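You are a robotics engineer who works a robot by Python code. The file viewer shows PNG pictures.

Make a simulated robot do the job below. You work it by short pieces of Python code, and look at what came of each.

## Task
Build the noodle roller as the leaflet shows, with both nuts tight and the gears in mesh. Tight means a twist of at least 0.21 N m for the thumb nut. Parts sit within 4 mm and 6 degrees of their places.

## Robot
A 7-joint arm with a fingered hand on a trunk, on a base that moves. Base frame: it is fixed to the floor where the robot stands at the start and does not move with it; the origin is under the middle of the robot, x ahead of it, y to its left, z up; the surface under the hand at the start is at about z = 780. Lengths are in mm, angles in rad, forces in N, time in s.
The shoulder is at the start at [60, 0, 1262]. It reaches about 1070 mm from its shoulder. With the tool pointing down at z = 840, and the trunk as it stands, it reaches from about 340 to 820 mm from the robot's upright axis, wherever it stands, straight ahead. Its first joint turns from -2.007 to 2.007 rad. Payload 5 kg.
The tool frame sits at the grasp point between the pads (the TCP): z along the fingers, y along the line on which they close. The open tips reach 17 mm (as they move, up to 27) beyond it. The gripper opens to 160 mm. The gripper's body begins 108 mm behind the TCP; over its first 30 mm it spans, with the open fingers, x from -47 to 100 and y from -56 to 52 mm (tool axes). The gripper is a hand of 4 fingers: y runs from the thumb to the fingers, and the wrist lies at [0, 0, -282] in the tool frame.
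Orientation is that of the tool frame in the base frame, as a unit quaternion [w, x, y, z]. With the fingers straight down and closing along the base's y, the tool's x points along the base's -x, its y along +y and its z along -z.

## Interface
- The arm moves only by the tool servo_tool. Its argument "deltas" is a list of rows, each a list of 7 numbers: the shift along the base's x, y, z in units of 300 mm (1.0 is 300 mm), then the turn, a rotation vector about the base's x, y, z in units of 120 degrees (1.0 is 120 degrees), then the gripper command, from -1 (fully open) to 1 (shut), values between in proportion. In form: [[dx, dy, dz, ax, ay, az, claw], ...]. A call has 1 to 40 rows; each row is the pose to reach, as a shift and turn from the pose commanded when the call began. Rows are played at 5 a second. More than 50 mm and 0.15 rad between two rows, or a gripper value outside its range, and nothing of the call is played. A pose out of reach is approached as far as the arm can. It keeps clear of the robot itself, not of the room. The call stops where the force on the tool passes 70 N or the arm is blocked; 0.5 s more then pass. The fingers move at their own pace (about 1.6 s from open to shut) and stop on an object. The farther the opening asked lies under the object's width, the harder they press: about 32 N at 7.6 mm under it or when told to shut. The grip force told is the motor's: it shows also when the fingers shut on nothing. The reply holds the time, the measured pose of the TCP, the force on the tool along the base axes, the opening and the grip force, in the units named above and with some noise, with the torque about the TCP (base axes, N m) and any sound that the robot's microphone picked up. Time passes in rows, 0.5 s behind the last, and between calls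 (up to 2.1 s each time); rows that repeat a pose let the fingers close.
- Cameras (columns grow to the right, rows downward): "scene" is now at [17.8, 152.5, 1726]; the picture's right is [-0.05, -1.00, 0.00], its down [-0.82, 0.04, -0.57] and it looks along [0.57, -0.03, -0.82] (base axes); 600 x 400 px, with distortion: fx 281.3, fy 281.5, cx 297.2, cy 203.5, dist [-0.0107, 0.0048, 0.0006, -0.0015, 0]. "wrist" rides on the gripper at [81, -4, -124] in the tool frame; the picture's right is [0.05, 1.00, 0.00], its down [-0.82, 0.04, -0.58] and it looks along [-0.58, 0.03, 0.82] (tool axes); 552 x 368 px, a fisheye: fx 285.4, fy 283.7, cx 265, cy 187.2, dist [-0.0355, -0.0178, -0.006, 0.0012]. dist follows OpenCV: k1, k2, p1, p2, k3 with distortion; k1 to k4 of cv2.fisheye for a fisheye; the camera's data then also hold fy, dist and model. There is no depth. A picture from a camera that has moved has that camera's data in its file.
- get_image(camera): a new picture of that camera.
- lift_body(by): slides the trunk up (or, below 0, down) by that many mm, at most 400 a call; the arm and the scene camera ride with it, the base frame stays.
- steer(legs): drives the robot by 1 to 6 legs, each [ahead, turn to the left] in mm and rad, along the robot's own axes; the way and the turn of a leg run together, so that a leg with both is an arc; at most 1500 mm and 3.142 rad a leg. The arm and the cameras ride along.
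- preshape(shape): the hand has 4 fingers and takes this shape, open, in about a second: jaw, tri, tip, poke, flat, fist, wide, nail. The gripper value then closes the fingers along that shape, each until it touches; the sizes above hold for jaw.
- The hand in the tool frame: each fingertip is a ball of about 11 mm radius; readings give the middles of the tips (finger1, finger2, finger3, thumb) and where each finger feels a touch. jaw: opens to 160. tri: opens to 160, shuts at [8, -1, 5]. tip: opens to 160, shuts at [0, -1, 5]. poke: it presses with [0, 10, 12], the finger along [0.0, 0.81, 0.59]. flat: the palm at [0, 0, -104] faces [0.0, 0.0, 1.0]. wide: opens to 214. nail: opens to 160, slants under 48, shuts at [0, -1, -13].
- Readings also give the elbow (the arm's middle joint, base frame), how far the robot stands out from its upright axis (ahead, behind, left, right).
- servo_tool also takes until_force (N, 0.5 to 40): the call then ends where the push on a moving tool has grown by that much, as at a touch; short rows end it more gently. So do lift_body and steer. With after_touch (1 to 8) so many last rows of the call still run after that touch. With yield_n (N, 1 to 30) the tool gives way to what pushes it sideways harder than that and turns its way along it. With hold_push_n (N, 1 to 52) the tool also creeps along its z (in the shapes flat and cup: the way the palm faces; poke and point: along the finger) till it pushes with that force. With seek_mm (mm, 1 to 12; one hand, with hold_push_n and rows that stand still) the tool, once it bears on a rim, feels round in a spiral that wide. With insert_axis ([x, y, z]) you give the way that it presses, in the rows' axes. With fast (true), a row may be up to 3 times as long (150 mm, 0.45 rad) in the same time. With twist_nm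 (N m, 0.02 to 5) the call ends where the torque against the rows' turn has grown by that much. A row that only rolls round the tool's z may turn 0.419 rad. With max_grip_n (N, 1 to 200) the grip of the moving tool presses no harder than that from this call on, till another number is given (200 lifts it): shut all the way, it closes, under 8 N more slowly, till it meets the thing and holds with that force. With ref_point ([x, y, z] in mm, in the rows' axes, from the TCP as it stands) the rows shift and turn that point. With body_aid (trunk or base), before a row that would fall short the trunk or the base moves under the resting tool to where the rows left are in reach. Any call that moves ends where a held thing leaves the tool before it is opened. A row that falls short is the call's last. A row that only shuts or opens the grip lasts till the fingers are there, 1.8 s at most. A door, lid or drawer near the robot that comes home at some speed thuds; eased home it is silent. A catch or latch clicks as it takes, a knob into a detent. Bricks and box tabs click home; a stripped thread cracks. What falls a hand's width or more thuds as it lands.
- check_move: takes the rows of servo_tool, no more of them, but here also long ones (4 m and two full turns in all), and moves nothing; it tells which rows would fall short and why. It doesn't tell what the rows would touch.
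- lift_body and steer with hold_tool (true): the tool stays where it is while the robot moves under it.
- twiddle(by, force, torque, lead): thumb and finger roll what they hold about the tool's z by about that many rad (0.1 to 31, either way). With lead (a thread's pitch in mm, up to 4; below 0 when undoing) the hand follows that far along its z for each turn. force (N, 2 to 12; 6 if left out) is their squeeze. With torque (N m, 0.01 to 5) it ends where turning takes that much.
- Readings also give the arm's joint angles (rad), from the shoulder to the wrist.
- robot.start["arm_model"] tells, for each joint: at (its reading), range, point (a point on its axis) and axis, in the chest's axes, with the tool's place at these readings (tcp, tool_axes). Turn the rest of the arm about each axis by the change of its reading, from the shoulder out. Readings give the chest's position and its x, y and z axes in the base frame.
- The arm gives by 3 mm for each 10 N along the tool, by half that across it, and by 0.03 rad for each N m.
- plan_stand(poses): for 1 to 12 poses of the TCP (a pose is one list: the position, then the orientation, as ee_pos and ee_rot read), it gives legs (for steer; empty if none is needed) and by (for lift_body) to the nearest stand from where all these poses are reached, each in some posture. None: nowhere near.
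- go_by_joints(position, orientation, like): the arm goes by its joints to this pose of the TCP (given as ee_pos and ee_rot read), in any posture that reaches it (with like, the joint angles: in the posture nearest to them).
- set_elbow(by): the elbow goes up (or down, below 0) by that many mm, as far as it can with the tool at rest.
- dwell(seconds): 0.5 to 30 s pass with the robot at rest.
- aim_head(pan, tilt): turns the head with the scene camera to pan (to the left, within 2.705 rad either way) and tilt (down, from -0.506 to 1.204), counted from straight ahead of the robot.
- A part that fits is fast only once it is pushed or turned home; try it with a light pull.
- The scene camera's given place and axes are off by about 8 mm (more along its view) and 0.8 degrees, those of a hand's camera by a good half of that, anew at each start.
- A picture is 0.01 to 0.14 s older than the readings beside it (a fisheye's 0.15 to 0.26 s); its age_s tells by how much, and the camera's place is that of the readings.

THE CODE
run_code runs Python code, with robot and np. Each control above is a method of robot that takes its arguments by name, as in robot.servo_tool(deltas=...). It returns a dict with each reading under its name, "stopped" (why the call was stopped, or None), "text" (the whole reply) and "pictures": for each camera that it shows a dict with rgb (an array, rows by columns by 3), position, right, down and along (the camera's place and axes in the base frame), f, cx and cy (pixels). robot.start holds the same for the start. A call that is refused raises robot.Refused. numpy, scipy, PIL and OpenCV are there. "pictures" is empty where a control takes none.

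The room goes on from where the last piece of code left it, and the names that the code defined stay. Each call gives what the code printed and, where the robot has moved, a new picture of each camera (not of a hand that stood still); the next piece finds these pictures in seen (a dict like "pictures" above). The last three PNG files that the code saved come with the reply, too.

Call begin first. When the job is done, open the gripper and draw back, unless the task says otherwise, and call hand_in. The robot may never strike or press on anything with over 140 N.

Request:
begin()

```text
The code runs in /workdir/runs/start0.
clock: 0.0
ee_pos: [478.9, -216.5, 1256.5]
ee_rot: [0.0, 0.0, 1.0, 0.0]
ft_force: [0.5, 0.9, 0.7]
torque: [-0.03, -0.01, -0.02]
grip_width: 160.1
gripper_force: 0.1
shape: jaw
fingertips: [[30.6, 90.6, 6.7], [0.4, 90.0, 7.5], [-30.0, 90.2, 6.9], [0.9, -91.1, 3.5]]
joint angles: [1.087, 0.162, 0.677, 1.803, -0.522, 1.436, -2.36]
elbow: [125.2, -71.0, 1641.8]
trunk travel left (down, up): [-871.0, 119.0]
robot x, y, heading: [-0.5, -2.1, -0.0]
stands out: [545.0, 302.0, 345.0, 345.0]
chest position: [0.0, -1.3, 1262.2]
chest axes: [[1.0, 0.0, 0.0], [0.0, 1.0, 0.0], [0.0, 0.0, 1.0]]
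head pan, tilt: [-0.052, 0.965]
at 0 s; pictures: scene, wrist
```

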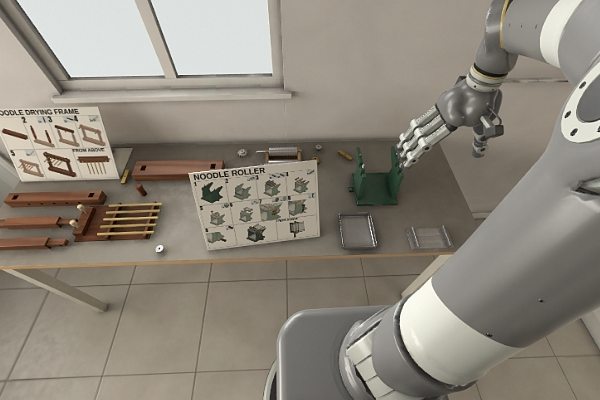

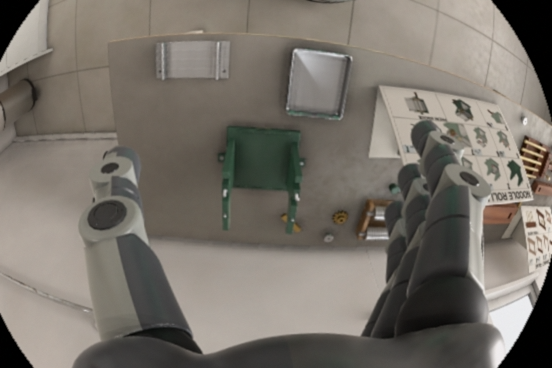

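```python
import numpy as np, cv2, json
from PIL import Image
s=robot.start
print(s.keys())
for k,v in s.items():
    if k not in('pictures','text'): print(k,v)
for c,p in s['pictures'].items():
    print(c,{k:(v if k!='rgb' else v.shape) for k,v in p.items()})
def up(img,box=None,f=3,name='a.png'):
    if box is not None:
        x0,y0,x1,y1=box; img=img[y0:y1,x0:x1]
    o=cv2.resize(np.ascontiguousarray(img),None,fx=f,fy=f,interpolation=cv2.INTER_CUBIC)
    Image.fromarray(o).save(name); return o
up(s['pictures']['scene']['rgb'],(170,120,470,270),4,'a.png')
up(s['pictures']['wrist']['rgb'],(130,20,552,260),3,'b.png')
```

```text
dict_keys(['stopped', 'text', 'clock', 'ee_pos', 'ee_rot', 'ft_force', 'torque', 'grip_width', 'gripper_force', 'shape', 'fingertips', 'joint angles', 'elbow', 'trunk travel left (down, up)', 'robot x, y, heading', 'stands out', 'chest position', 'chest axes', 'head pan, tilt', 'pictures', 'arm_model'])
stopped None
clock 0.0
ee_pos [478.9, -216.5, 1256.5]
ee_rot [0.0, 0.0, 1.0, 0.0]
ft_force [0.5, 0.9, 0.7]
torque [-0.03, -0.01, -0.02]
grip_width 160.1
gripper_force 0.1
shape jaw
fingertips [[30.6, 90.6, 6.7], [0.4, 90.0, 7.5], [-30.0, 90.2, 6.9], [0.9, -91.1, 3.5]]
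joint angles [1.087, 0.162, 0.677, 1.803, -0.522, 1.436, -2.36]
elbow [125.2, -71.0, 1641.8]
trunk travel left (down, up) [-871.0, 119.0]
robot x, y, heading [-0.5, -2.1, -0.0]
stands out [545.0, 302.0, 345.0, 345.0]
chest position [0.0, -1.3, 1262.2]
chest axes [[1.0, 0.0, 0.0], [0.0, 1.0, 0.0], [0.0, 0.0, 1.0]]
head pan, tilt [-0.052, 0.965]
arm_model {'at': [1.08786, 0.16319, 0.67789, 1.80327, -0.52116, 1.43641, -2.36056], 'range': [[-1.95477, 1.95477], [-0.31416, 2.70526], [-2.56563, 2.56563], [0.03491, 2.56563], [-2.86234, 2.86234], [-2.86234, 2.86234], [-3.00197, 3.00197]], 'point': [[60.0, 0.0, -99.9], [60.0, 0.0, 0.1], [68.7, -16.7, 114.6], [125.2, -71.0, 376.8], [245.9, -123.6, 369.5], [478.6, -216.1, 275.9], [478.6, -216.1, 205.9]], 'axis': [[0.0, 0.0, -1.0], [0.8856, 0.4644, 0.0], [0.0754, -0.1438, 0.9867], [0.4025, 0.9098, 0.1019], [0.8704, -0.3458, -0.3504], [0.6154, 0.6093, -0.5001], [0.0002, -0.0001, -1.0]], 'slides': [False, False, False, False, False, False, False], 'tcp': [478.7, -216.1, -5.9], 'tool_axes': [[-1.0, 0.0005, -0.0002], [0.0005, 1.0, -0.0001], [0.0002, -0.0001, -1.0]]}
scene {'position': array([  17.8,  152.5, 1726. ]), 'right': array([-0.0526, -0.9986,  0.    ]), 'down': array([-0.8206,  0.0432, -0.5699]), 'along': array([ 0.5691, -0.03  , -0.8217]), 'f': 281.3, 'cx': 297.2, 'cy': 203.5, 'fy': 281.5, 'dist': array([-0.0107,  0.0048,  0.0006, -0.0015,  0.    ]), 'model': 'radial', 'age_s': 0.029, 'rgb': (400, 600, 3)}
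wrist {'position': array([ 395.8, -221.5, 1378.9]), 'right': array([-5.010e-02,  9.987e-01,  7.000e-04]), 'down': array([0.8151, 0.0405, 0.5778]), 'along': array([ 0.577 ,  0.0295, -0.8162]), 'f': 285.4, 'cx': 265.0, 'cy': 187.2, 'fy': 283.7, 'dist': array([-0.0355, -0.0178, -0.006 ,  0.0012]), 'model': 'fisheye', 'age_s': 0.255, 'rgb': (368, 552, 3)}
at 0 s; pictures: a.png, b.png
```

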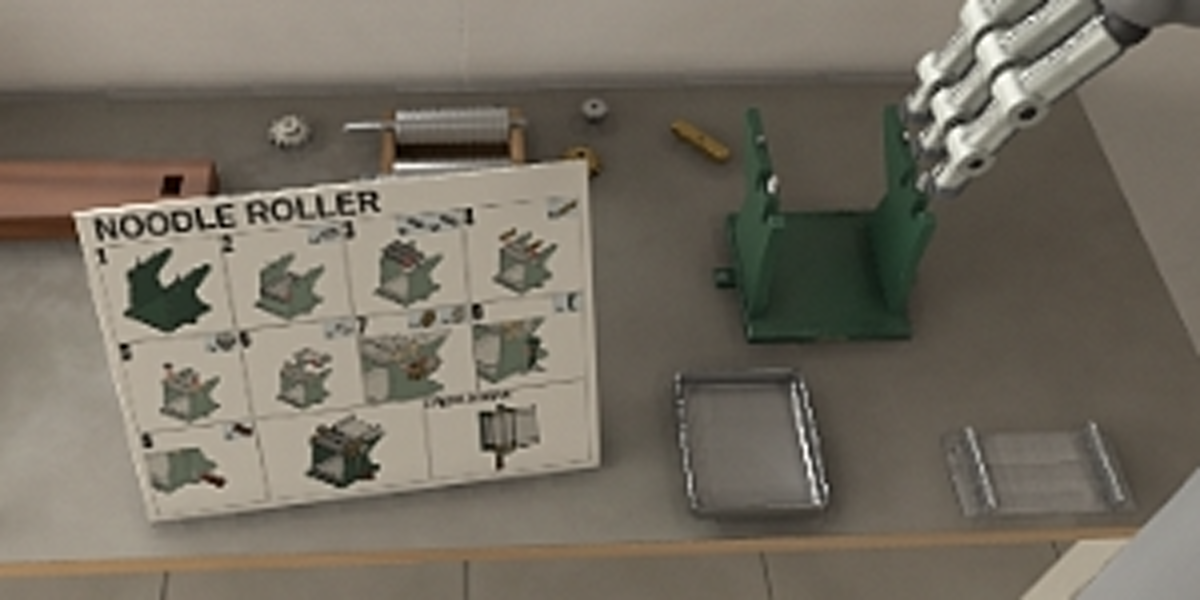

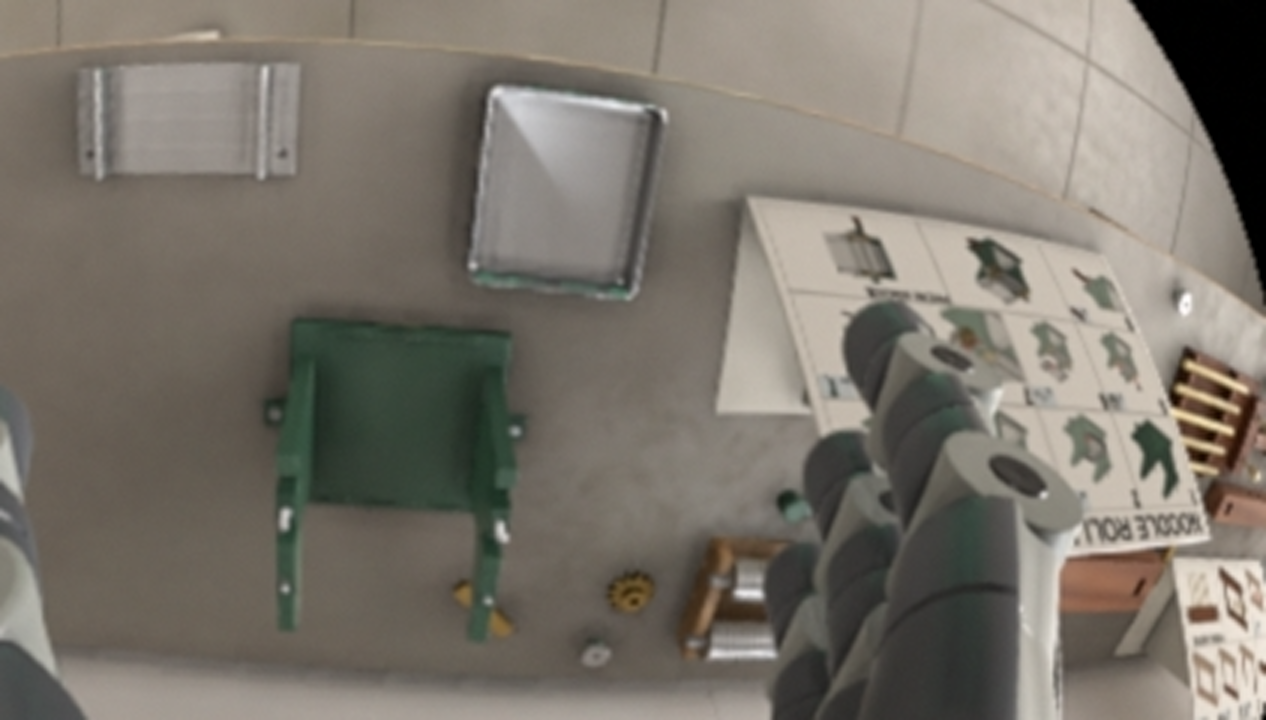

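```python
from scipy.spatial.transform import Rotation as Rot
def ray(p,u,v):
    K=np.array([[p['f'],0,p['cx']],[0,p['fy'],p['cy']],[0,0,1.]])
    pt=np.array([[[u,v]]],float)
    if p['model']=='fisheye': x,y=cv2.fisheye.undistortPoints(pt,K,np.array(p['dist'],float).reshape(4,1))[0,0]
    else: x,y=cv2.undistortPoints(pt,K,np.array(p['dist'],float))[0,0]
    d=x*np.array(p['right'])+y*np.array(p['down'])+np.array(p['along'])
    return np.array(p['position'],float),d/np.linalg.norm(d)
def onz(p,u,v,z=780):
    o,d=ray(p,u,v); return o+d*(z-o[2])/d[2]
def proj(p,P):
    P=np.atleast_2d(np.array(P,float))-p['position']
    c=np.stack([P@p['right'],P@p['down'],P@p['along']],1)
    if p['model']=='fisheye':
        r=np.hypot(c[:,0],c[:,1]); th=np.arctan2(r,c[:,2]); k=p['dist']
        td=th*(1+k[0]*th**2+k[1]*th**4+k[2]*th**6+k[3]*th**8)
        s_=td/np.maximum(r,1e-9)
        return np.stack([p['f']*c[:,0]*s_+p['cx'],p['fy']*c[:,1]*s_+p['cy']],1)
    K=np.array([[p['f'],0,p['cx']],[0,p['fy'],p['cy']],[0,0,1.]])
    return cv2.projectPoints(c,np.zeros(3),np.zeros(3),K,np.array(p['dist'],float))[0][:,0]
def tri(obs):
    A=np.zeros((3,3));b=np.zeros(3);rs=[]
    for p,u,v in obs:
        o,d=ray(p,u,v);M=np.eye(3)-np.outer(d,d);A+=M;b+=M@o;rs.append((o,M))
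    X=np.linalg.solve(A,b)
    return X,[round(float(np.linalg.norm(M@(X-o))),1) for o,M in rs]
np.set_printoptions(precision=1,suppress=True,linewidth=160)
S0=s['pictures']['scene'];W0=s['pictures']['wrist']
for n,(u,v) in dict(lfBL=(208,250),lfBR=(319,236),tray=(358,232),plate=(430,238),frameFL=(357,205),frameFR=(397,204),gearW=(242,153),nut=(318,148),brass=(345,155),rack=(283,155),edge=(300,255),back=(300,142),nut2=(160,248)).items(): print(n,onz(S0,u,v))
for n,(u,v) in dict(lfBR=(379,85),tray=(319,84),plate=(192,60),frameFR=(228,127),frameFL=(300,131),gear=(340,217),nut=(328,237),brass=(291,222),crank=(394,188)).items(): print(n,onz(W0,u,v))
print(tri([(S0,317,160),(W0,413,166)]))
print(tri([(S0,319,236),(W0,379,85)]))
print(tri([(S0,189,173),(W0,533,200)]))
```

```text
lfBL [482.9 455.8 780. ]
lfBR [519.1  43.3 780. ]
tray [ 528.3 -107.6  780. ]
plate [ 488.1 -376.   780. ]
frameFL [ 652.7 -125.5  780. ]
frameFR [ 649.1 -290.5  780. ]
gearW [973.4 360.5 780. ]
nut [987.7   2.4 780. ]
brass [ 935.5 -118.8  780. ]
rack [950.4 169.4 780. ]
edge [445.3 119.7 780. ]
back [1032.9   85.4  780. ]
nut2 [500.3 633.8 780. ]
lfBR [523.5  42.1 780. ]
tray [539.8 -97.4 780. ]
plate [ 495.5 -370.7  780. ]
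frameFR [ 654.4 -292.6  780. ]
frameFL [ 656.4 -127.6  780. ]
gear [913.8  20.5 780. ]
nut [996.    0.7 780. ]
brass [ 937.3 -119.9  780. ]
crank [804.  160.4 780. ]
(array([ 621.9,   43.9, 1038. ]), [34.8, 34.8])
(array([523.2,  43.3, 775. ]), [1.5, 1.5])
(array([ 638.6,  471. , 1037.1]), [4.3, 4.3])
at 0 s; pictures: none, as the robot has not moved
```

```python
ST={'last':s,'g':-1.0}
def q2R(q): return Rot.from_quat([q[1],q[2],q[3],q[0]])
def R2q(R): q=R.as_quat(); return [float(q[3]),float(q[0]),float(q[1]),float(q[2])]
def cur(): r=ST['last']; return np.array(r['ee_pos'],float),q2R(r['ee_rot'])
def G(w): return float(np.clip(1-2*w/160.,-1,1))
def rep(r,full=False):
    ST['last']=r
    print('t',r['clock'],'pos',r['ee_pos'],'q',r['ee_rot'],'F',r['ft_force'],'T',r['torque'],'w',r['grip_width'],'gf',r['gripper_force'],'STOP:' ,r['stopped'])
    ex={k:v for k,v in r.items() if k not in s and k not in('text',)}
    if ex: print('   extra',ex)
    if full: print(r['text'])
    return r
def mkrows(dp,rv,g,step=40,rstep=0.13,n=None,hold=0):
    if n is None: n=int(max(1,np.ceil(np.linalg.norm(dp)/step),np.ceil(np.linalg.norm(rv)/rstep)))
    rows=[list(map(float,dp*(i/n)/300))+list(map(float,rv*(i/n)/np.radians(120)))+[g] for i in range(1,n+1)]
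    return rows+[rows[-1]]*hold
def mv(pos=None,R=None,g=None,step=40,rstep=0.13,hold=0,full=False,d=None,**kw):
    p0,R0=cur()
    if g is not None: ST['g']=g
    dp=np.zeros(3) if pos is None else np.array(pos,float)-p0
    if d is not None: dp=np.array(d,float)
    rv=np.zeros(3) if R is None else (R*R0.inv()).as_rotvec()
    rows=mkrows(dp,rv,ST['g'],step,rstep,hold=hold)
    assert len(rows)<=40,len(rows)
    return rep(robot.servo_tool(deltas=rows,**kw),full)
def chk(pos=None,R=None):
    p0,R0=cur()
    dp=np.zeros(3) if pos is None else np.array(pos,float)-p0
    rv=np.zeros(3) if R is None else (R*R0.inv()).as_rotvec()
    r=robot.check_move(deltas=mkrows(dp,rv,ST['g'],n=10)); print(r['text']); return r
RD=q2R([0,0,1,0])
def ori(yaw=0,pitch=0,roll=0):
    # from straight down: pitch>0 tips fingers toward +x; roll about x; then yaw about z (deg)
    return Rot.from_euler('z',yaw,degrees=True)*Rot.from_euler('x',roll,degrees=True)*Rot.from_euler('y',-pitch,degrees=True)*RD
CAMT=np.array([81,-4,-124.])
def look(cam='wrist'):
    return robot.get_image(camera=cam)['pictures'][cam]
R1=ori(5,24)
print(R1.as_matrix().round(2)*100)
al=R1.apply([-0.58,0.03,0.82]);print(al*100)
ctr=np.array([580,255,908.])
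cam=ctr-al*330
tcp=cam-R1.apply(CAMT);print(tcp)
chk(tcp+[0,0,100],R1)
```

```text
[[-91.  -9.  41.]
 [ -8. 100.   4.]
 [-41.  -0. -91.]]
[ 85.7  10.5 -51.3]
[420.6 235.1 997. ]
every row is in reach
fingertips at the last pose, as now bent (base frame): [[388.0, 323.0, 1078.0], [415.0, 325.0, 1091.0], [443.0, 328.0, 1103.0], [430.0, 144.0, 1093.0]]
at 0 s; pictures: scene, wrist
```

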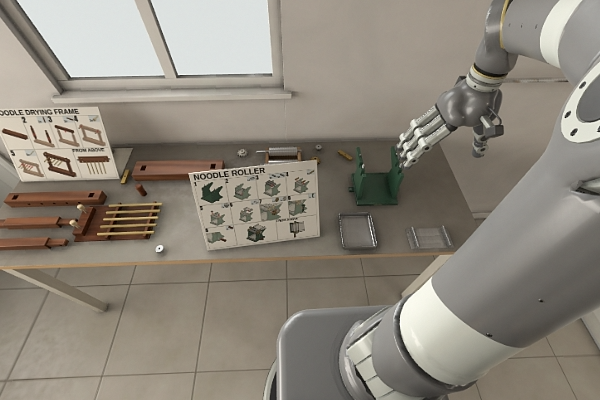

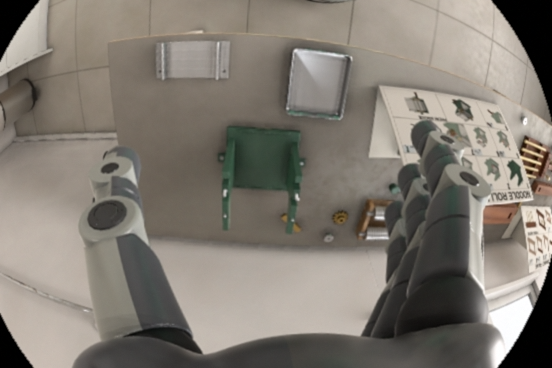

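```python
rep(robot.preshape(shape='wide'))
mv(tcp+[0,0,150],R1)
r=mv(tcp,R1,full=True)
L0=look()
up(L0['rgb'][::-1,::-1],None,2.5,'a.png');
```

```text
t 0.9 pos [479.0, -216.5, 1256.5] q [0.0, 0.0, 1.0, 0.0] F [0.1, -0.4, 0.7] T [-0.03, 0.01, 0.02] w 212.5 gf 0.0 STOP: None
t 3.9 pos [419.4, 237.8, 1147.5] q [0.208, -0.04, 0.977, 0.009] F [-0.8, 0.1, -0.3] T [-0.02, 0.03, -0.02] w 213.4 gf 0.2 STOP: None
   extra {"joints allow a turn about the tool's z of": [1.047, -2.269]}
t 5.7 pos [420.9, 234.2, 998.6] q [0.209, -0.045, 0.977, 0.009] F [-0.1, -0.2, -0.1] T [0.06, 0.01, 0.01] w 213.4 gf 0.2 STOP: None
   extra {"joints allow a turn about the tool's z of": [3.491, -3.491]}
clock: 5.7
ee_pos: [420.9, 234.2, 998.6]
ee_rot: [0.209, -0.045, 0.977, 0.009]
ft_force: [-0.1, -0.2, -0.1]
torque: [0.06, 0.01, 0.01]
grip_width: 213.4
gripper_force: 0.2
shape: wide
fingertips: [[30.2, 118.8, -12.1], [0.2, 118.9, -12.2], [-30.6, 119.0, -11.7], [0.5, -120.7, -16.0]]
joint angles: [0.075, 0.501, 0.866, 2.468, -1.861, 0.695, 0.396]
elbow: [269.5, 15.1, 1589.7]
joints allow a turn about the tool's z of: [3.491, -3.491]
trunk travel left (down, up): [-871.0, 119.0]
robot x, y, heading: [-0.6, -2.1, -0.0]
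stands out: [449.0, 302.0, 368.0, 345.0]
chest position: [-0.5, -1.5, 1262.0]
chest axes: [[1.0, 0.0001, 0.0004], [-0.0001, 1.0, 0.0002], [-0.0004, -0.0002, 1.0]]
head pan, tilt: [-0.052, 0.965]
at 6 s; pictures: scene, wrist, a.png
```

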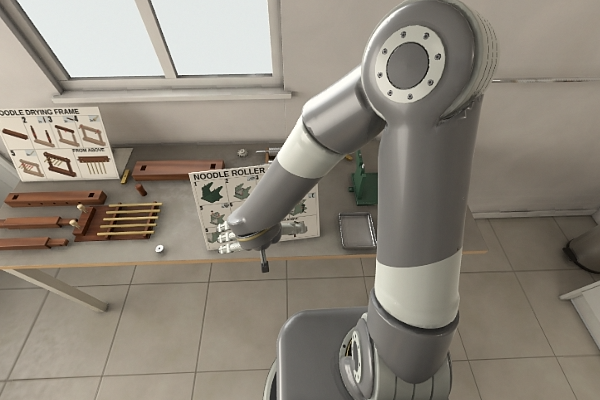

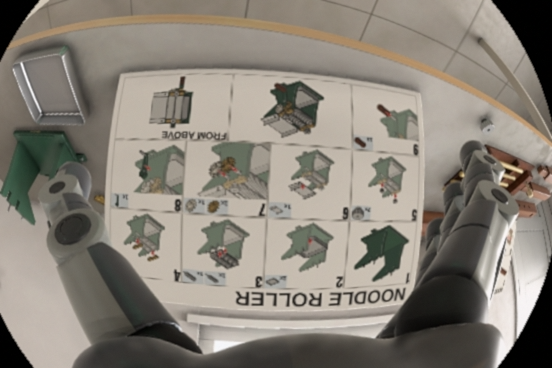

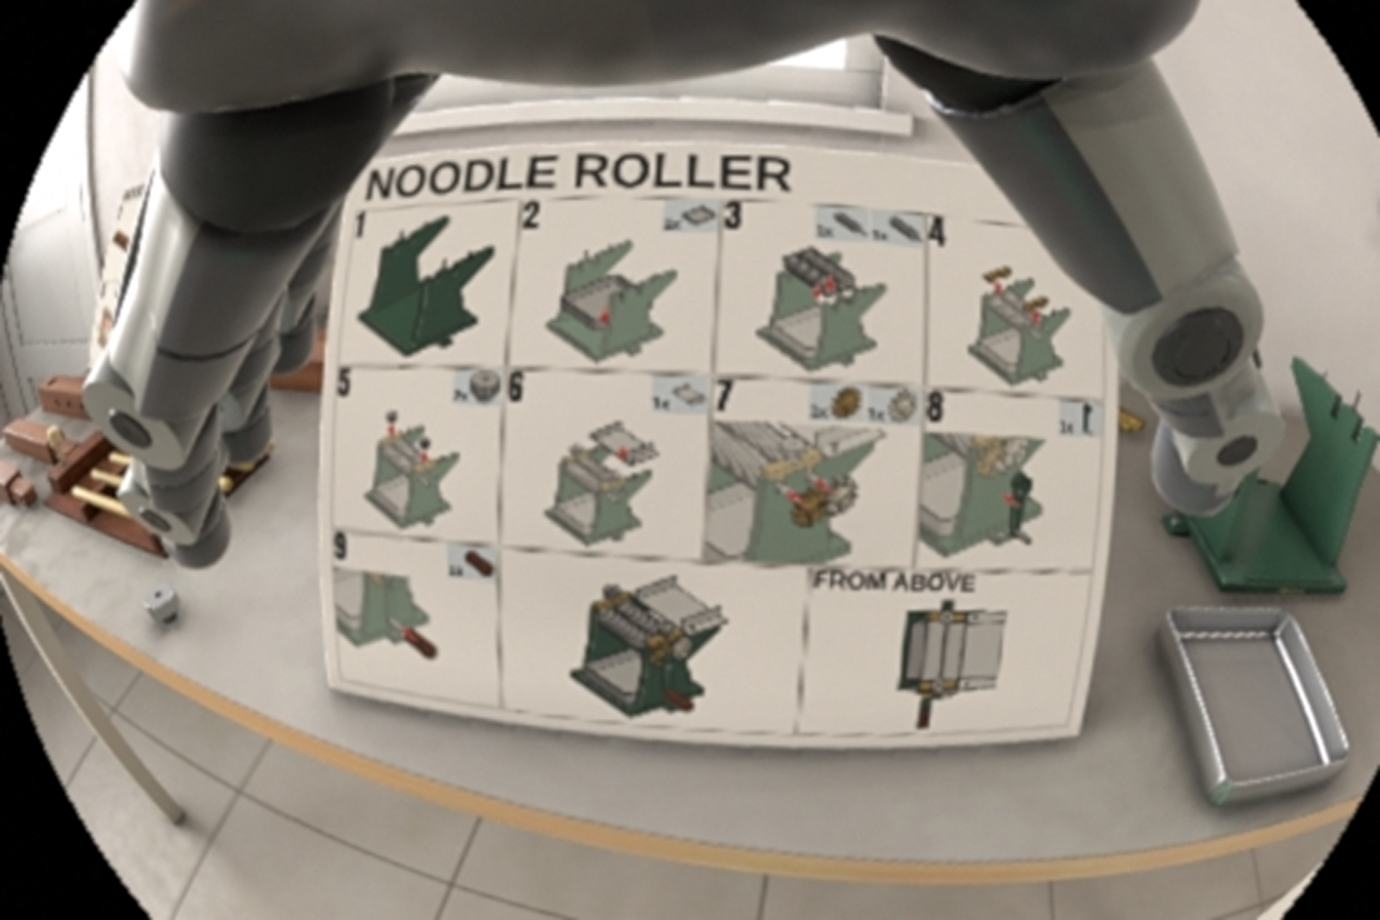

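```python
BR,e=tri([(S0,319.5,236),(L0,119.5,73),(W0,379,85.5)]);print(BR,e)
BL,e=tri([(S0,208,250),(L0,420,92),(W0,497,104)]);print(BL,e)
# R of ROLLER end, top
T1,e=tri([(S0,265,171),(L0,551-790/2.5,367-175/2.5)]);print(T1,e)
T2,e=tri([(S0,194,178),(L0,551-368/2.5,367-183/2.5)]);print(T2,e)
T3,e=tri([(S0,189,173),(W0,533,200)]);print(T3,e)
pts=np.array([BR,BL,T1,T2,T3]);c=pts.mean(0);n=np.linalg.svd(pts-c)[2][2];n*=-np.sign(n[0]);print(n*100,(pts-c)@n)
```

```text
[522.2  41.3 780.7] [3.2, 1.2, 2.3]
[487.4 458.  779.4] [4.0, 3.3, 2.1]
[ 634.7  226.5 1030. ] [1.0, 1.0]
[ 617.9  450.5 1031.2] [2.7, 2.7]
[ 638.6  471.  1037.1] [4.3, 4.3]
[-88.   -6.   47.1] [ -2.9   2.3   4.4   6.4 -10.2]
at 6 s; pictures: none, as the robot has not moved
```

```python
pts=np.array([BR,BL,T1,T2]);c=pts.mean(0);n=np.linalg.svd(pts-c)[2][2];n*=-np.sign(n[0]);print(n*100,(pts-c)@n)
eu=(BR-BL);eu-=n*(eu@n);eu/=np.linalg.norm(eu);ev=np.cross(n,eu);ev*=np.sign(ev[2]);LO=BL-n*((BL-c)@n)
def rect(p,O,eu,ev,ur,vr,sc=4):
    us=np.arange(ur[0],ur[1],1/sc);vs=np.arange(vr[1],vr[0],-1/sc)
    U,V=np.meshgrid(us,vs);P=O+U[...,None]*eu+V[...,None]*ev
    m=proj(p,P.reshape(-1,3)).reshape(U.shape+(2,)).astype(np.float32)
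    return cv2.remap(p['rgb'],m[...,0],m[...,1],cv2.INTER_CUBIC)
Image.fromarray(rect(L0,LO,eu,ev,(-10,430),(-10,320),3)).save('a.png')
R2=ori(4.5,26.5);al=R2.apply([-0.58,0.03,0.82]);print(al*100)
LV={}
def lview(u,v,D=205):
    cam=LO+u*eu+v*ev-al*D;t=cam-R2.apply(CAMT)
    mv(t,R2,hold=2);robot.dwell(seconds=0.5);LV[(u,v)]=look();return LV[(u,v)]
for u in (110,210,310): lview(u,215)
ims=[rect(LV[(u,215)],LO,eu,ev,(u-110,u+110),(165,275),6) for u in (110,310)]
Image.fromarray(ims[0]).save('b.png');Image.fromarray(ims[1]).save('c.png')
```

```text
[-88.7  -7.2  45.6] [-0.2  0.2  0.3 -0.3]
[ 88.    9.9 -47.5]
t 7.3 pos [542.4, 350.6, 995.0] q [0.226, -0.04, 0.973, 0.01] F [-0.3, 0.7, -0.9] T [0.0, 0.0, -0.02] w 213.4 gf 0.0 STOP: None
   extra {'mean force': [0.92, 0.37, -0.29], "joints allow a turn about the tool's z of": [3.665, -2.967]}
t 9.0 pos [548.9, 249.6, 993.6] q [0.231, -0.035, 0.972, 0.009] F [-0.1, -0.9, 0.7] T [0.02, -0.01, 0.02] w 213.4 gf 0.0 STOP: None
   extra {'mean force': [-0.02, -0.38, 0.2], "joints allow a turn about the tool's z of": [3.665, -3.142]}
t 10.7 pos [558.3, 152.3, 989.9] q [0.227, -0.04, 0.973, 0.009] F [0.8, 0.0, 1.2] T [0.01, -0.03, -0.03] w 213.4 gf 0.0 STOP: None
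   extra {'mean force': [0.11, 0.12, 0.01], "joints allow a turn about the tool's z of": [3.84, -4.538]}
at 11 s; pictures: scene, wrist, a.png, b.png, c.png
```

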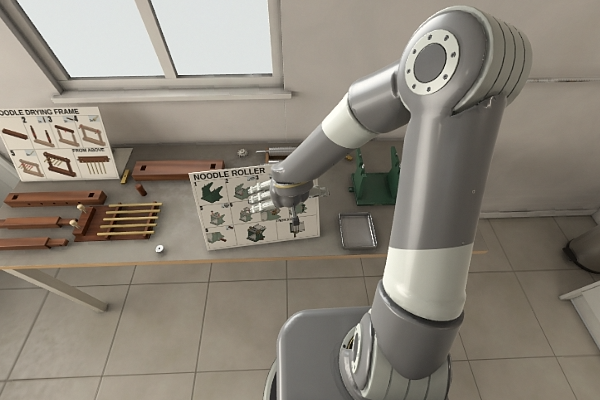

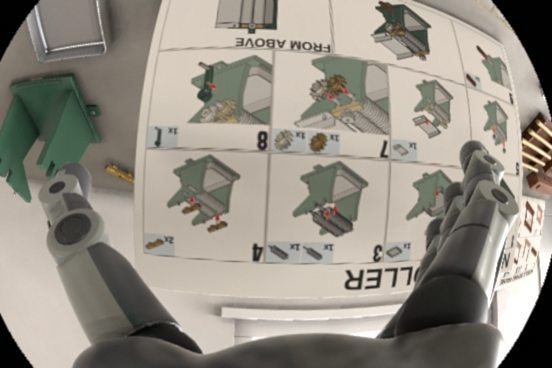

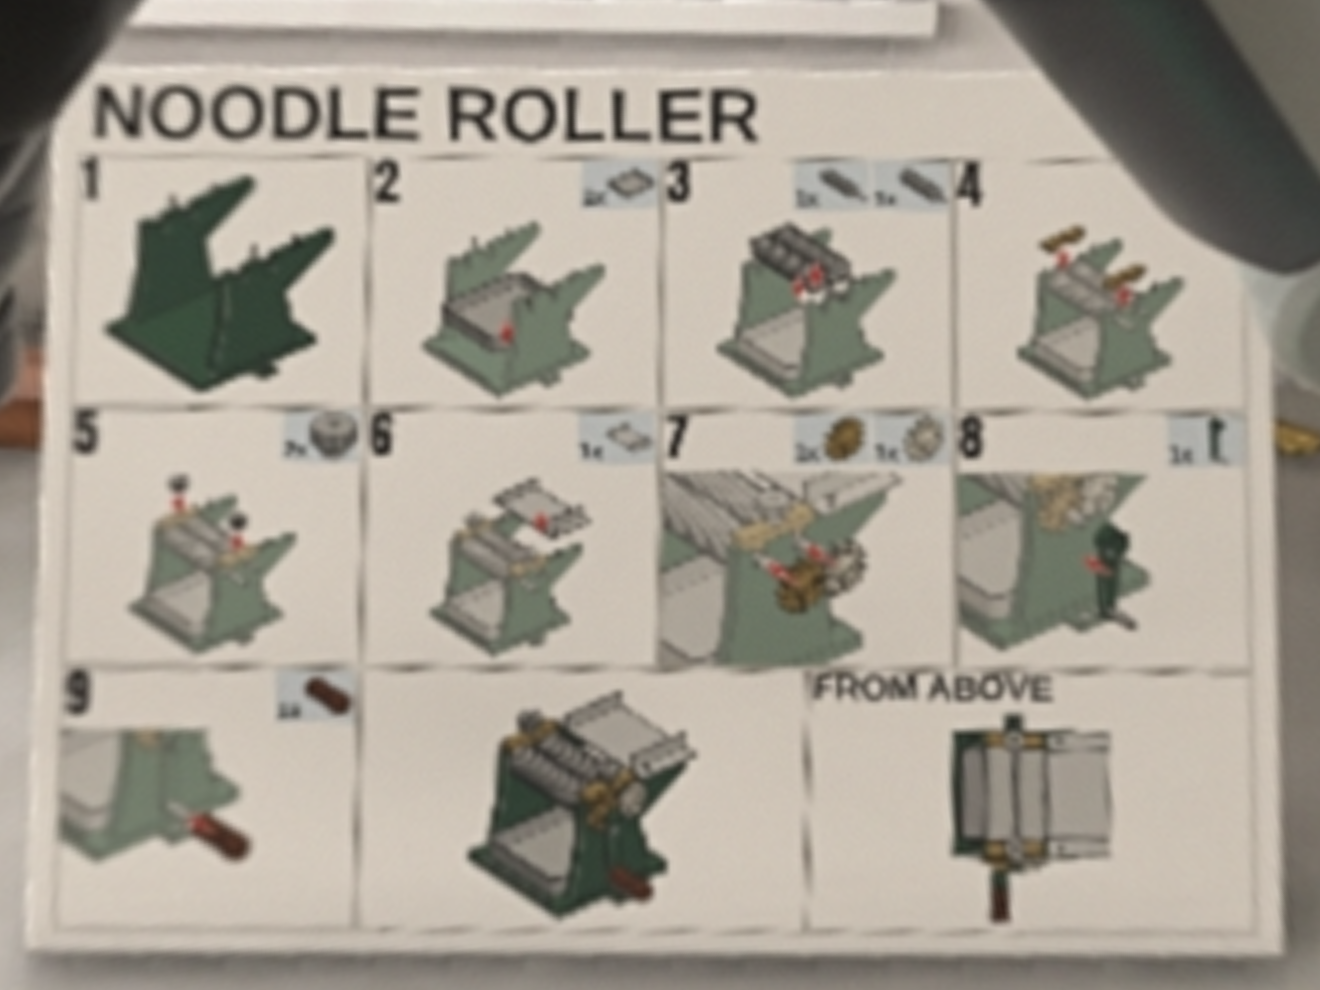

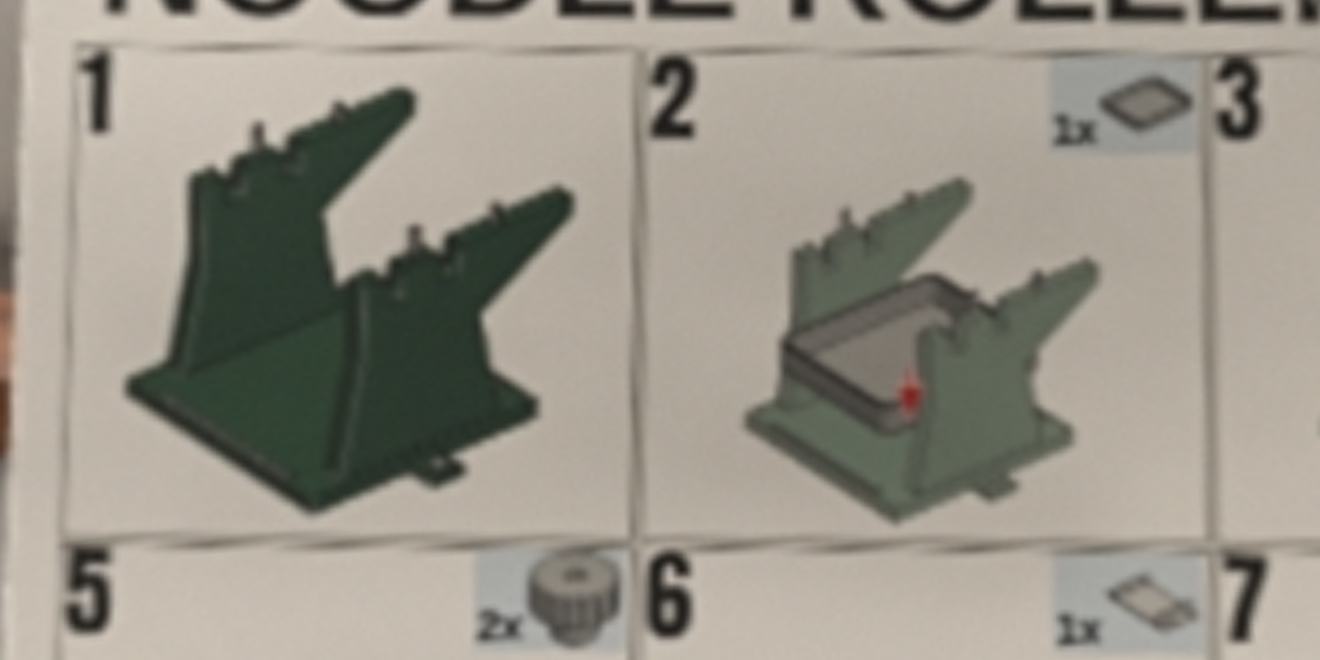

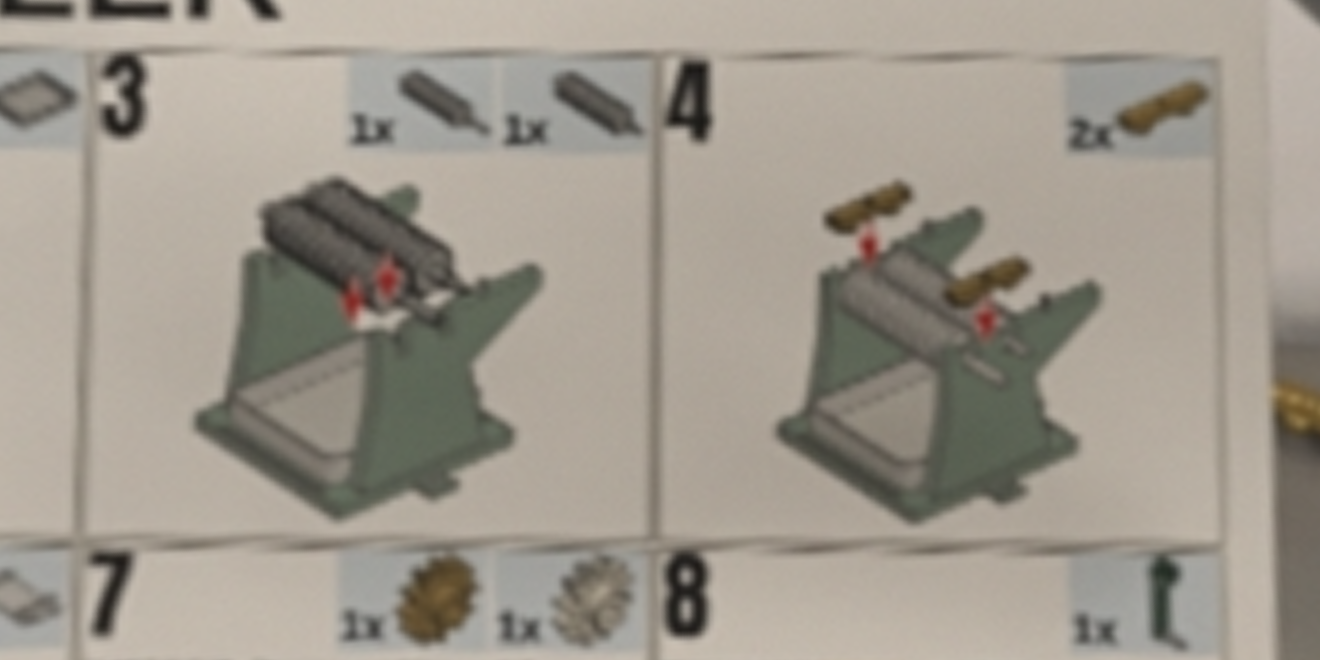

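```python
for u in (310,210,110): lview(u,135,198)
for u in (110,210,310): lview(u,70,200)
def avg(n=4):
    ps=[look() for i in range(n)];p=dict(ps[-1]);p['rgb']=np.mean([q['rgb'] for q in ps],0).round().astype(np.uint8);return p
ims=[rect(LV[(u,135)],LO,eu,ev,(u-110,u+110),(85,180),6) for u in (110,310)]
Image.fromarray(ims[0]).save('a.png');Image.fromarray(ims[1]).save('b.png')
ims=[rect(LV[(u,70)],LO,eu,ev,(a,b),(5,100),6) for u,a,b in ((110,0,110),(210,130,240),(310,280,380))]
Image.fromarray(np.hstack(ims)).save('c.png')
```

```text
t 12.1 pos [526.2, 149.1, 921.4] q [0.231, -0.04, 0.972, 0.008] F [0.5, 0.5, 0.3] T [-0.02, -0.01, -0.01] w 213.4 gf 0.1 STOP: None
   extra {'mean force': [-0.04, 0.35, -0.35], "joints allow a turn about the tool's z of": [3.665, -4.363]}
t 14.0 pos [518.6, 248.4, 919.7] q [0.231, -0.036, 0.972, 0.007] F [-0.6, 0.1, 0.1] T [0.03, 0.0, 0.0] w 213.4 gf 0.1 STOP: None
   extra {'mean force': [0.22, 0.21, -0.48], "joints allow a turn about the tool's z of": [3.491, -4.887]}
t 15.6 pos [512.3, 347.8, 917.5] q [0.226, -0.038, 0.973, 0.011] F [0.0, 0.0, -0.1] T [0.02, 0.0, 0.0] w 213.4 gf 0.1 STOP: None
   extra {'mean force': [-0.33, 0.65, 0.16], "joints allow a turn about the tool's z of": [3.491, -3.491]}
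t 17.0 pos [479.7, 346.6, 862.7] q [0.23, -0.037, 0.972, 0.011] F [0.5, 0.2, 1.1] T [-0.03, -0.03, -0.01] w 213.4 gf 0.1 STOP: None
   extra {'mean force': [0.31, 0.27, -0.53], "joints allow a turn about the tool's z of": [3.142, -5.061]}
t 18.7 pos [488.6, 245.3, 861.1] q [0.23, -0.04, 0.972, 0.008] F [0.0, 0.2, -0.6] T [0.01, -0.01, 0.01] w 213.4 gf 0.1 STOP: None
   extra {'mean force': [-0.12, 0.06, -0.17], "joints allow a turn about the tool's z of": [3.316, -4.712]}
t 20.3 pos [491.5, 144.7, 865.6] q [0.229, -0.04, 0.973, 0.007] F [0.6, 0.6, 0.0] T [-0.01, -0.01, -0.02] w 213.4 gf 0.1 STOP: None
   extra {'mean force': [-0.18, -0.36, 0.35], "joints allow a turn about the tool's z of": [3.316, -4.189]}
at 21 s; pictures: scene, wrist, a.png, b.png, c.png
```

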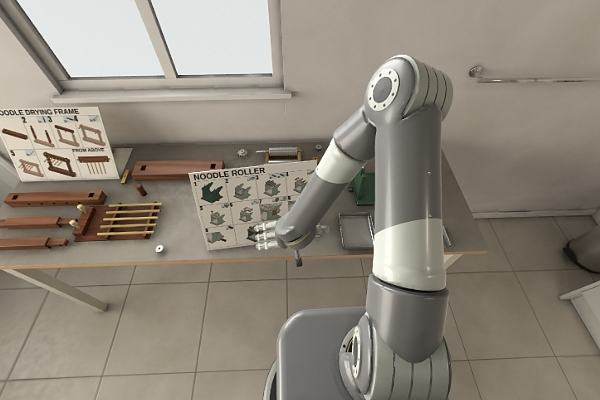

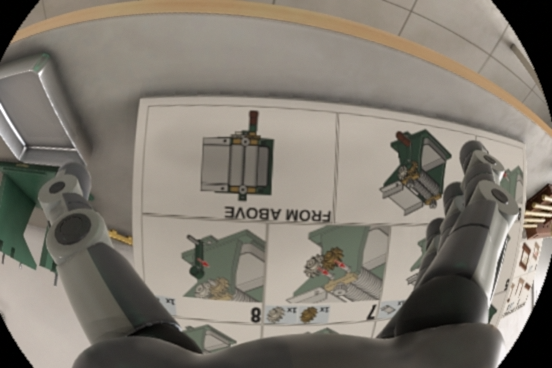

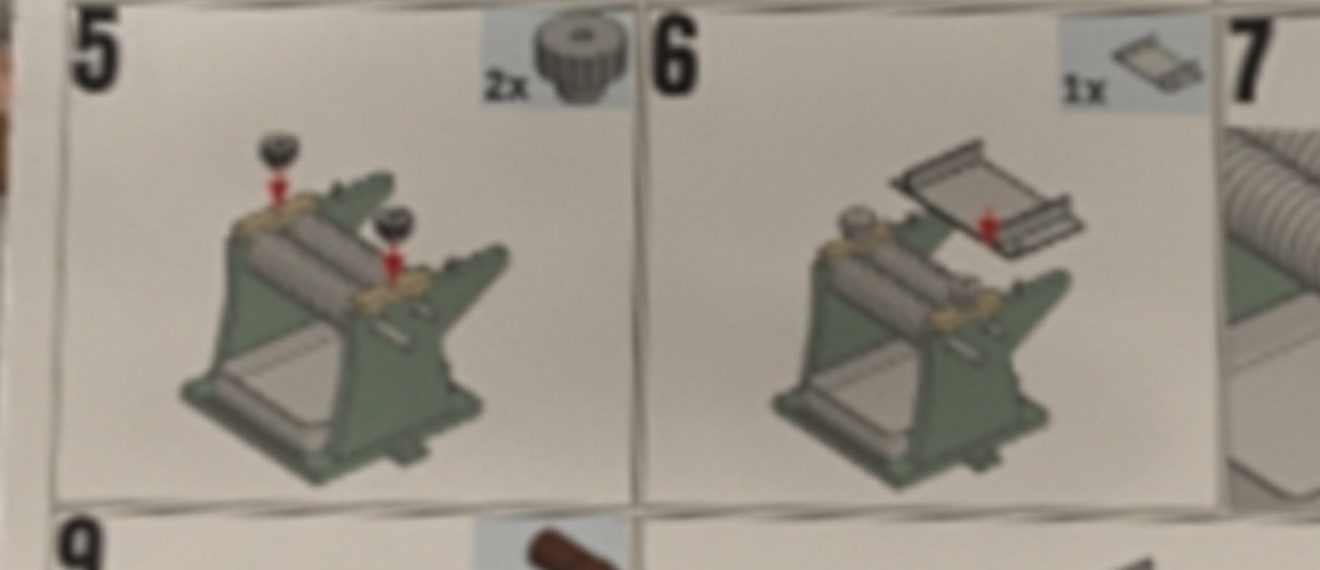

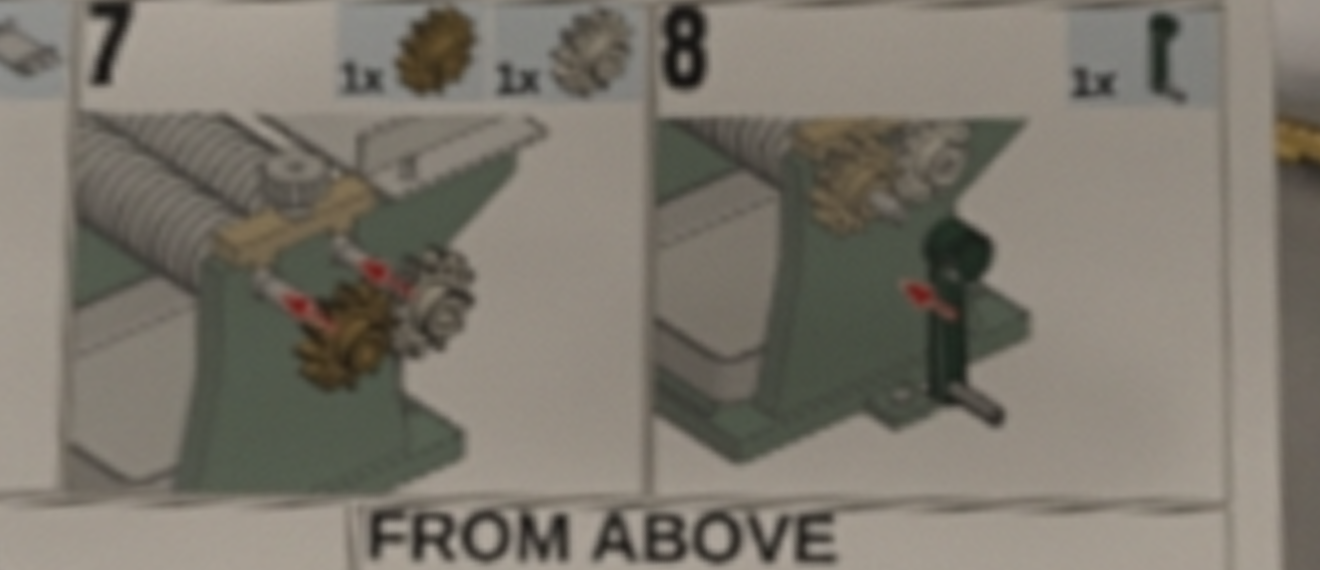

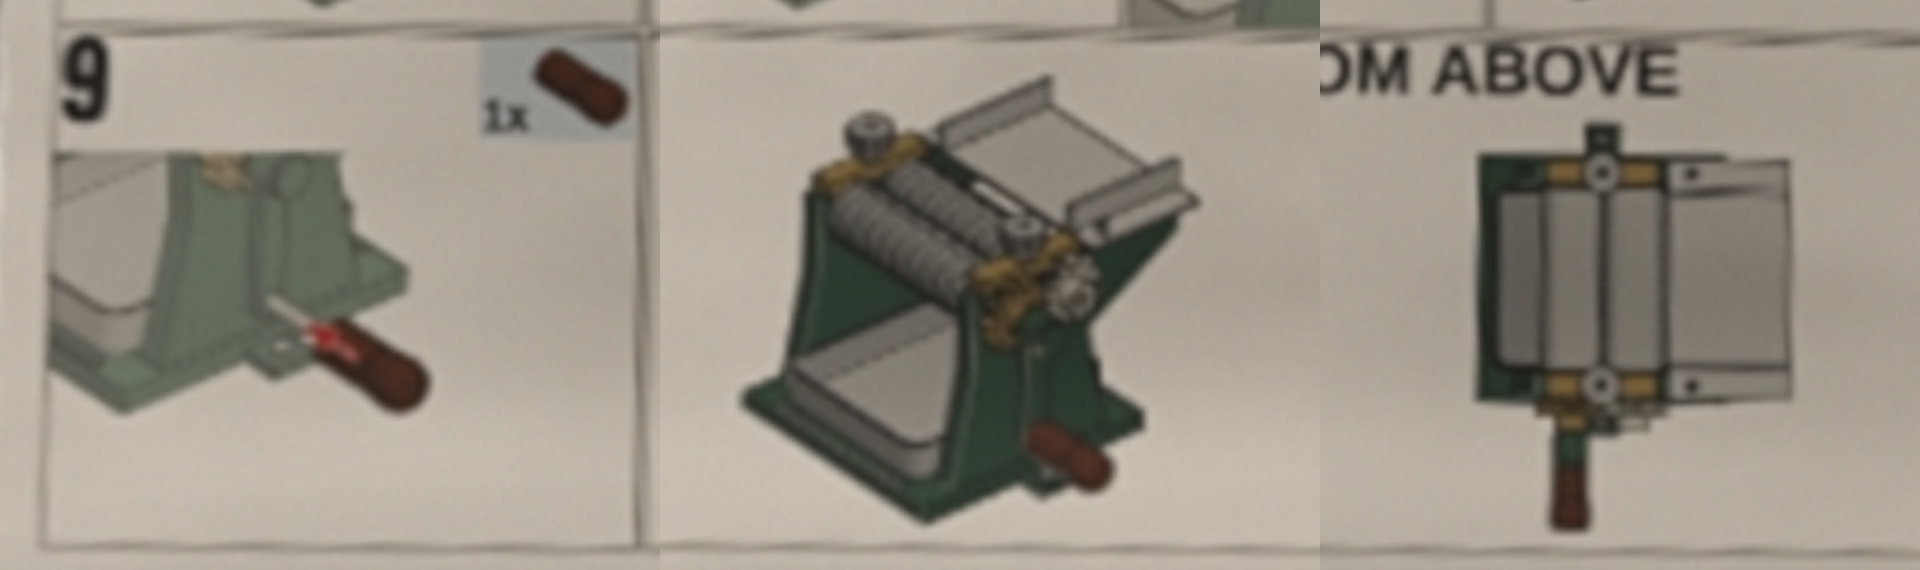

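```python
mv([440,150,1000],R2)
mv([480,150,1200],ori(0,0))
V={}
mv([760,150,1150],ori(0,0),hold=2); V['b1']=avg(3)
mv([720,-30,1100],ori(0,0),hold=2); V['b2']=avg(3)
up(V['b1']['rgb'][::-1,::-1],None,2.5,'a.png');up(V['b2']['rgb'][::-1,::-1],None,2.5,'b.png');
```

```text
t 22.0 pos [448.4, 149.1, 989.2] q [0.228, -0.038, 0.973, 0.007] F [0.3, 1.0, 0.0] T [0.03, 0.01, 0.04] w 213.4 gf 0.0 STOP: None
   extra {'out of reach, approached as far as the arm can': 'row 4 (row 4: joint 4 at its end (1 is at the shoulder); short by 11.0 mm and 0.0 rad)', "joints allow a turn about the tool's z of": [3.665, -4.538]}
t 24.1 pos [477.0, 152.6, 1199.8] q [0.0, 0.001, 1.0, 0.003] F [-0.9, 0.1, -0.3] T [0.05, 0.03, -0.03] w 213.4 gf 0.1 STOP: None
   extra {"joints allow a turn about the tool's z of": [4.538, -1.92]}
t 26.5 pos [761.2, 147.7, 1151.3] q [-0.002, 0.002, 1.0, -0.001] F [0.4, 0.5, -0.3] T [0.0, 0.0, -0.02] w 213.4 gf 0.1 STOP: None
   extra {'mean force': [0.48, -0.21, 0.12], "joints allow a turn about the tool's z of": [4.712, -1.396]}
t 28.3 pos [720.1, -28.5, 1097.7] q [0.0, 0.001, 1.0, -0.001] F [-1.1, 0.5, 0.1] T [-0.01, 0.02, -0.01] w 213.4 gf 0.0 STOP: None
   extra {'mean force': [0.07, -0.11, 0.13], "joints allow a turn about the tool's z of": [6.283, -1.396]}
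at 28 s; pictures: scene, wrist, a.png, b.png
```

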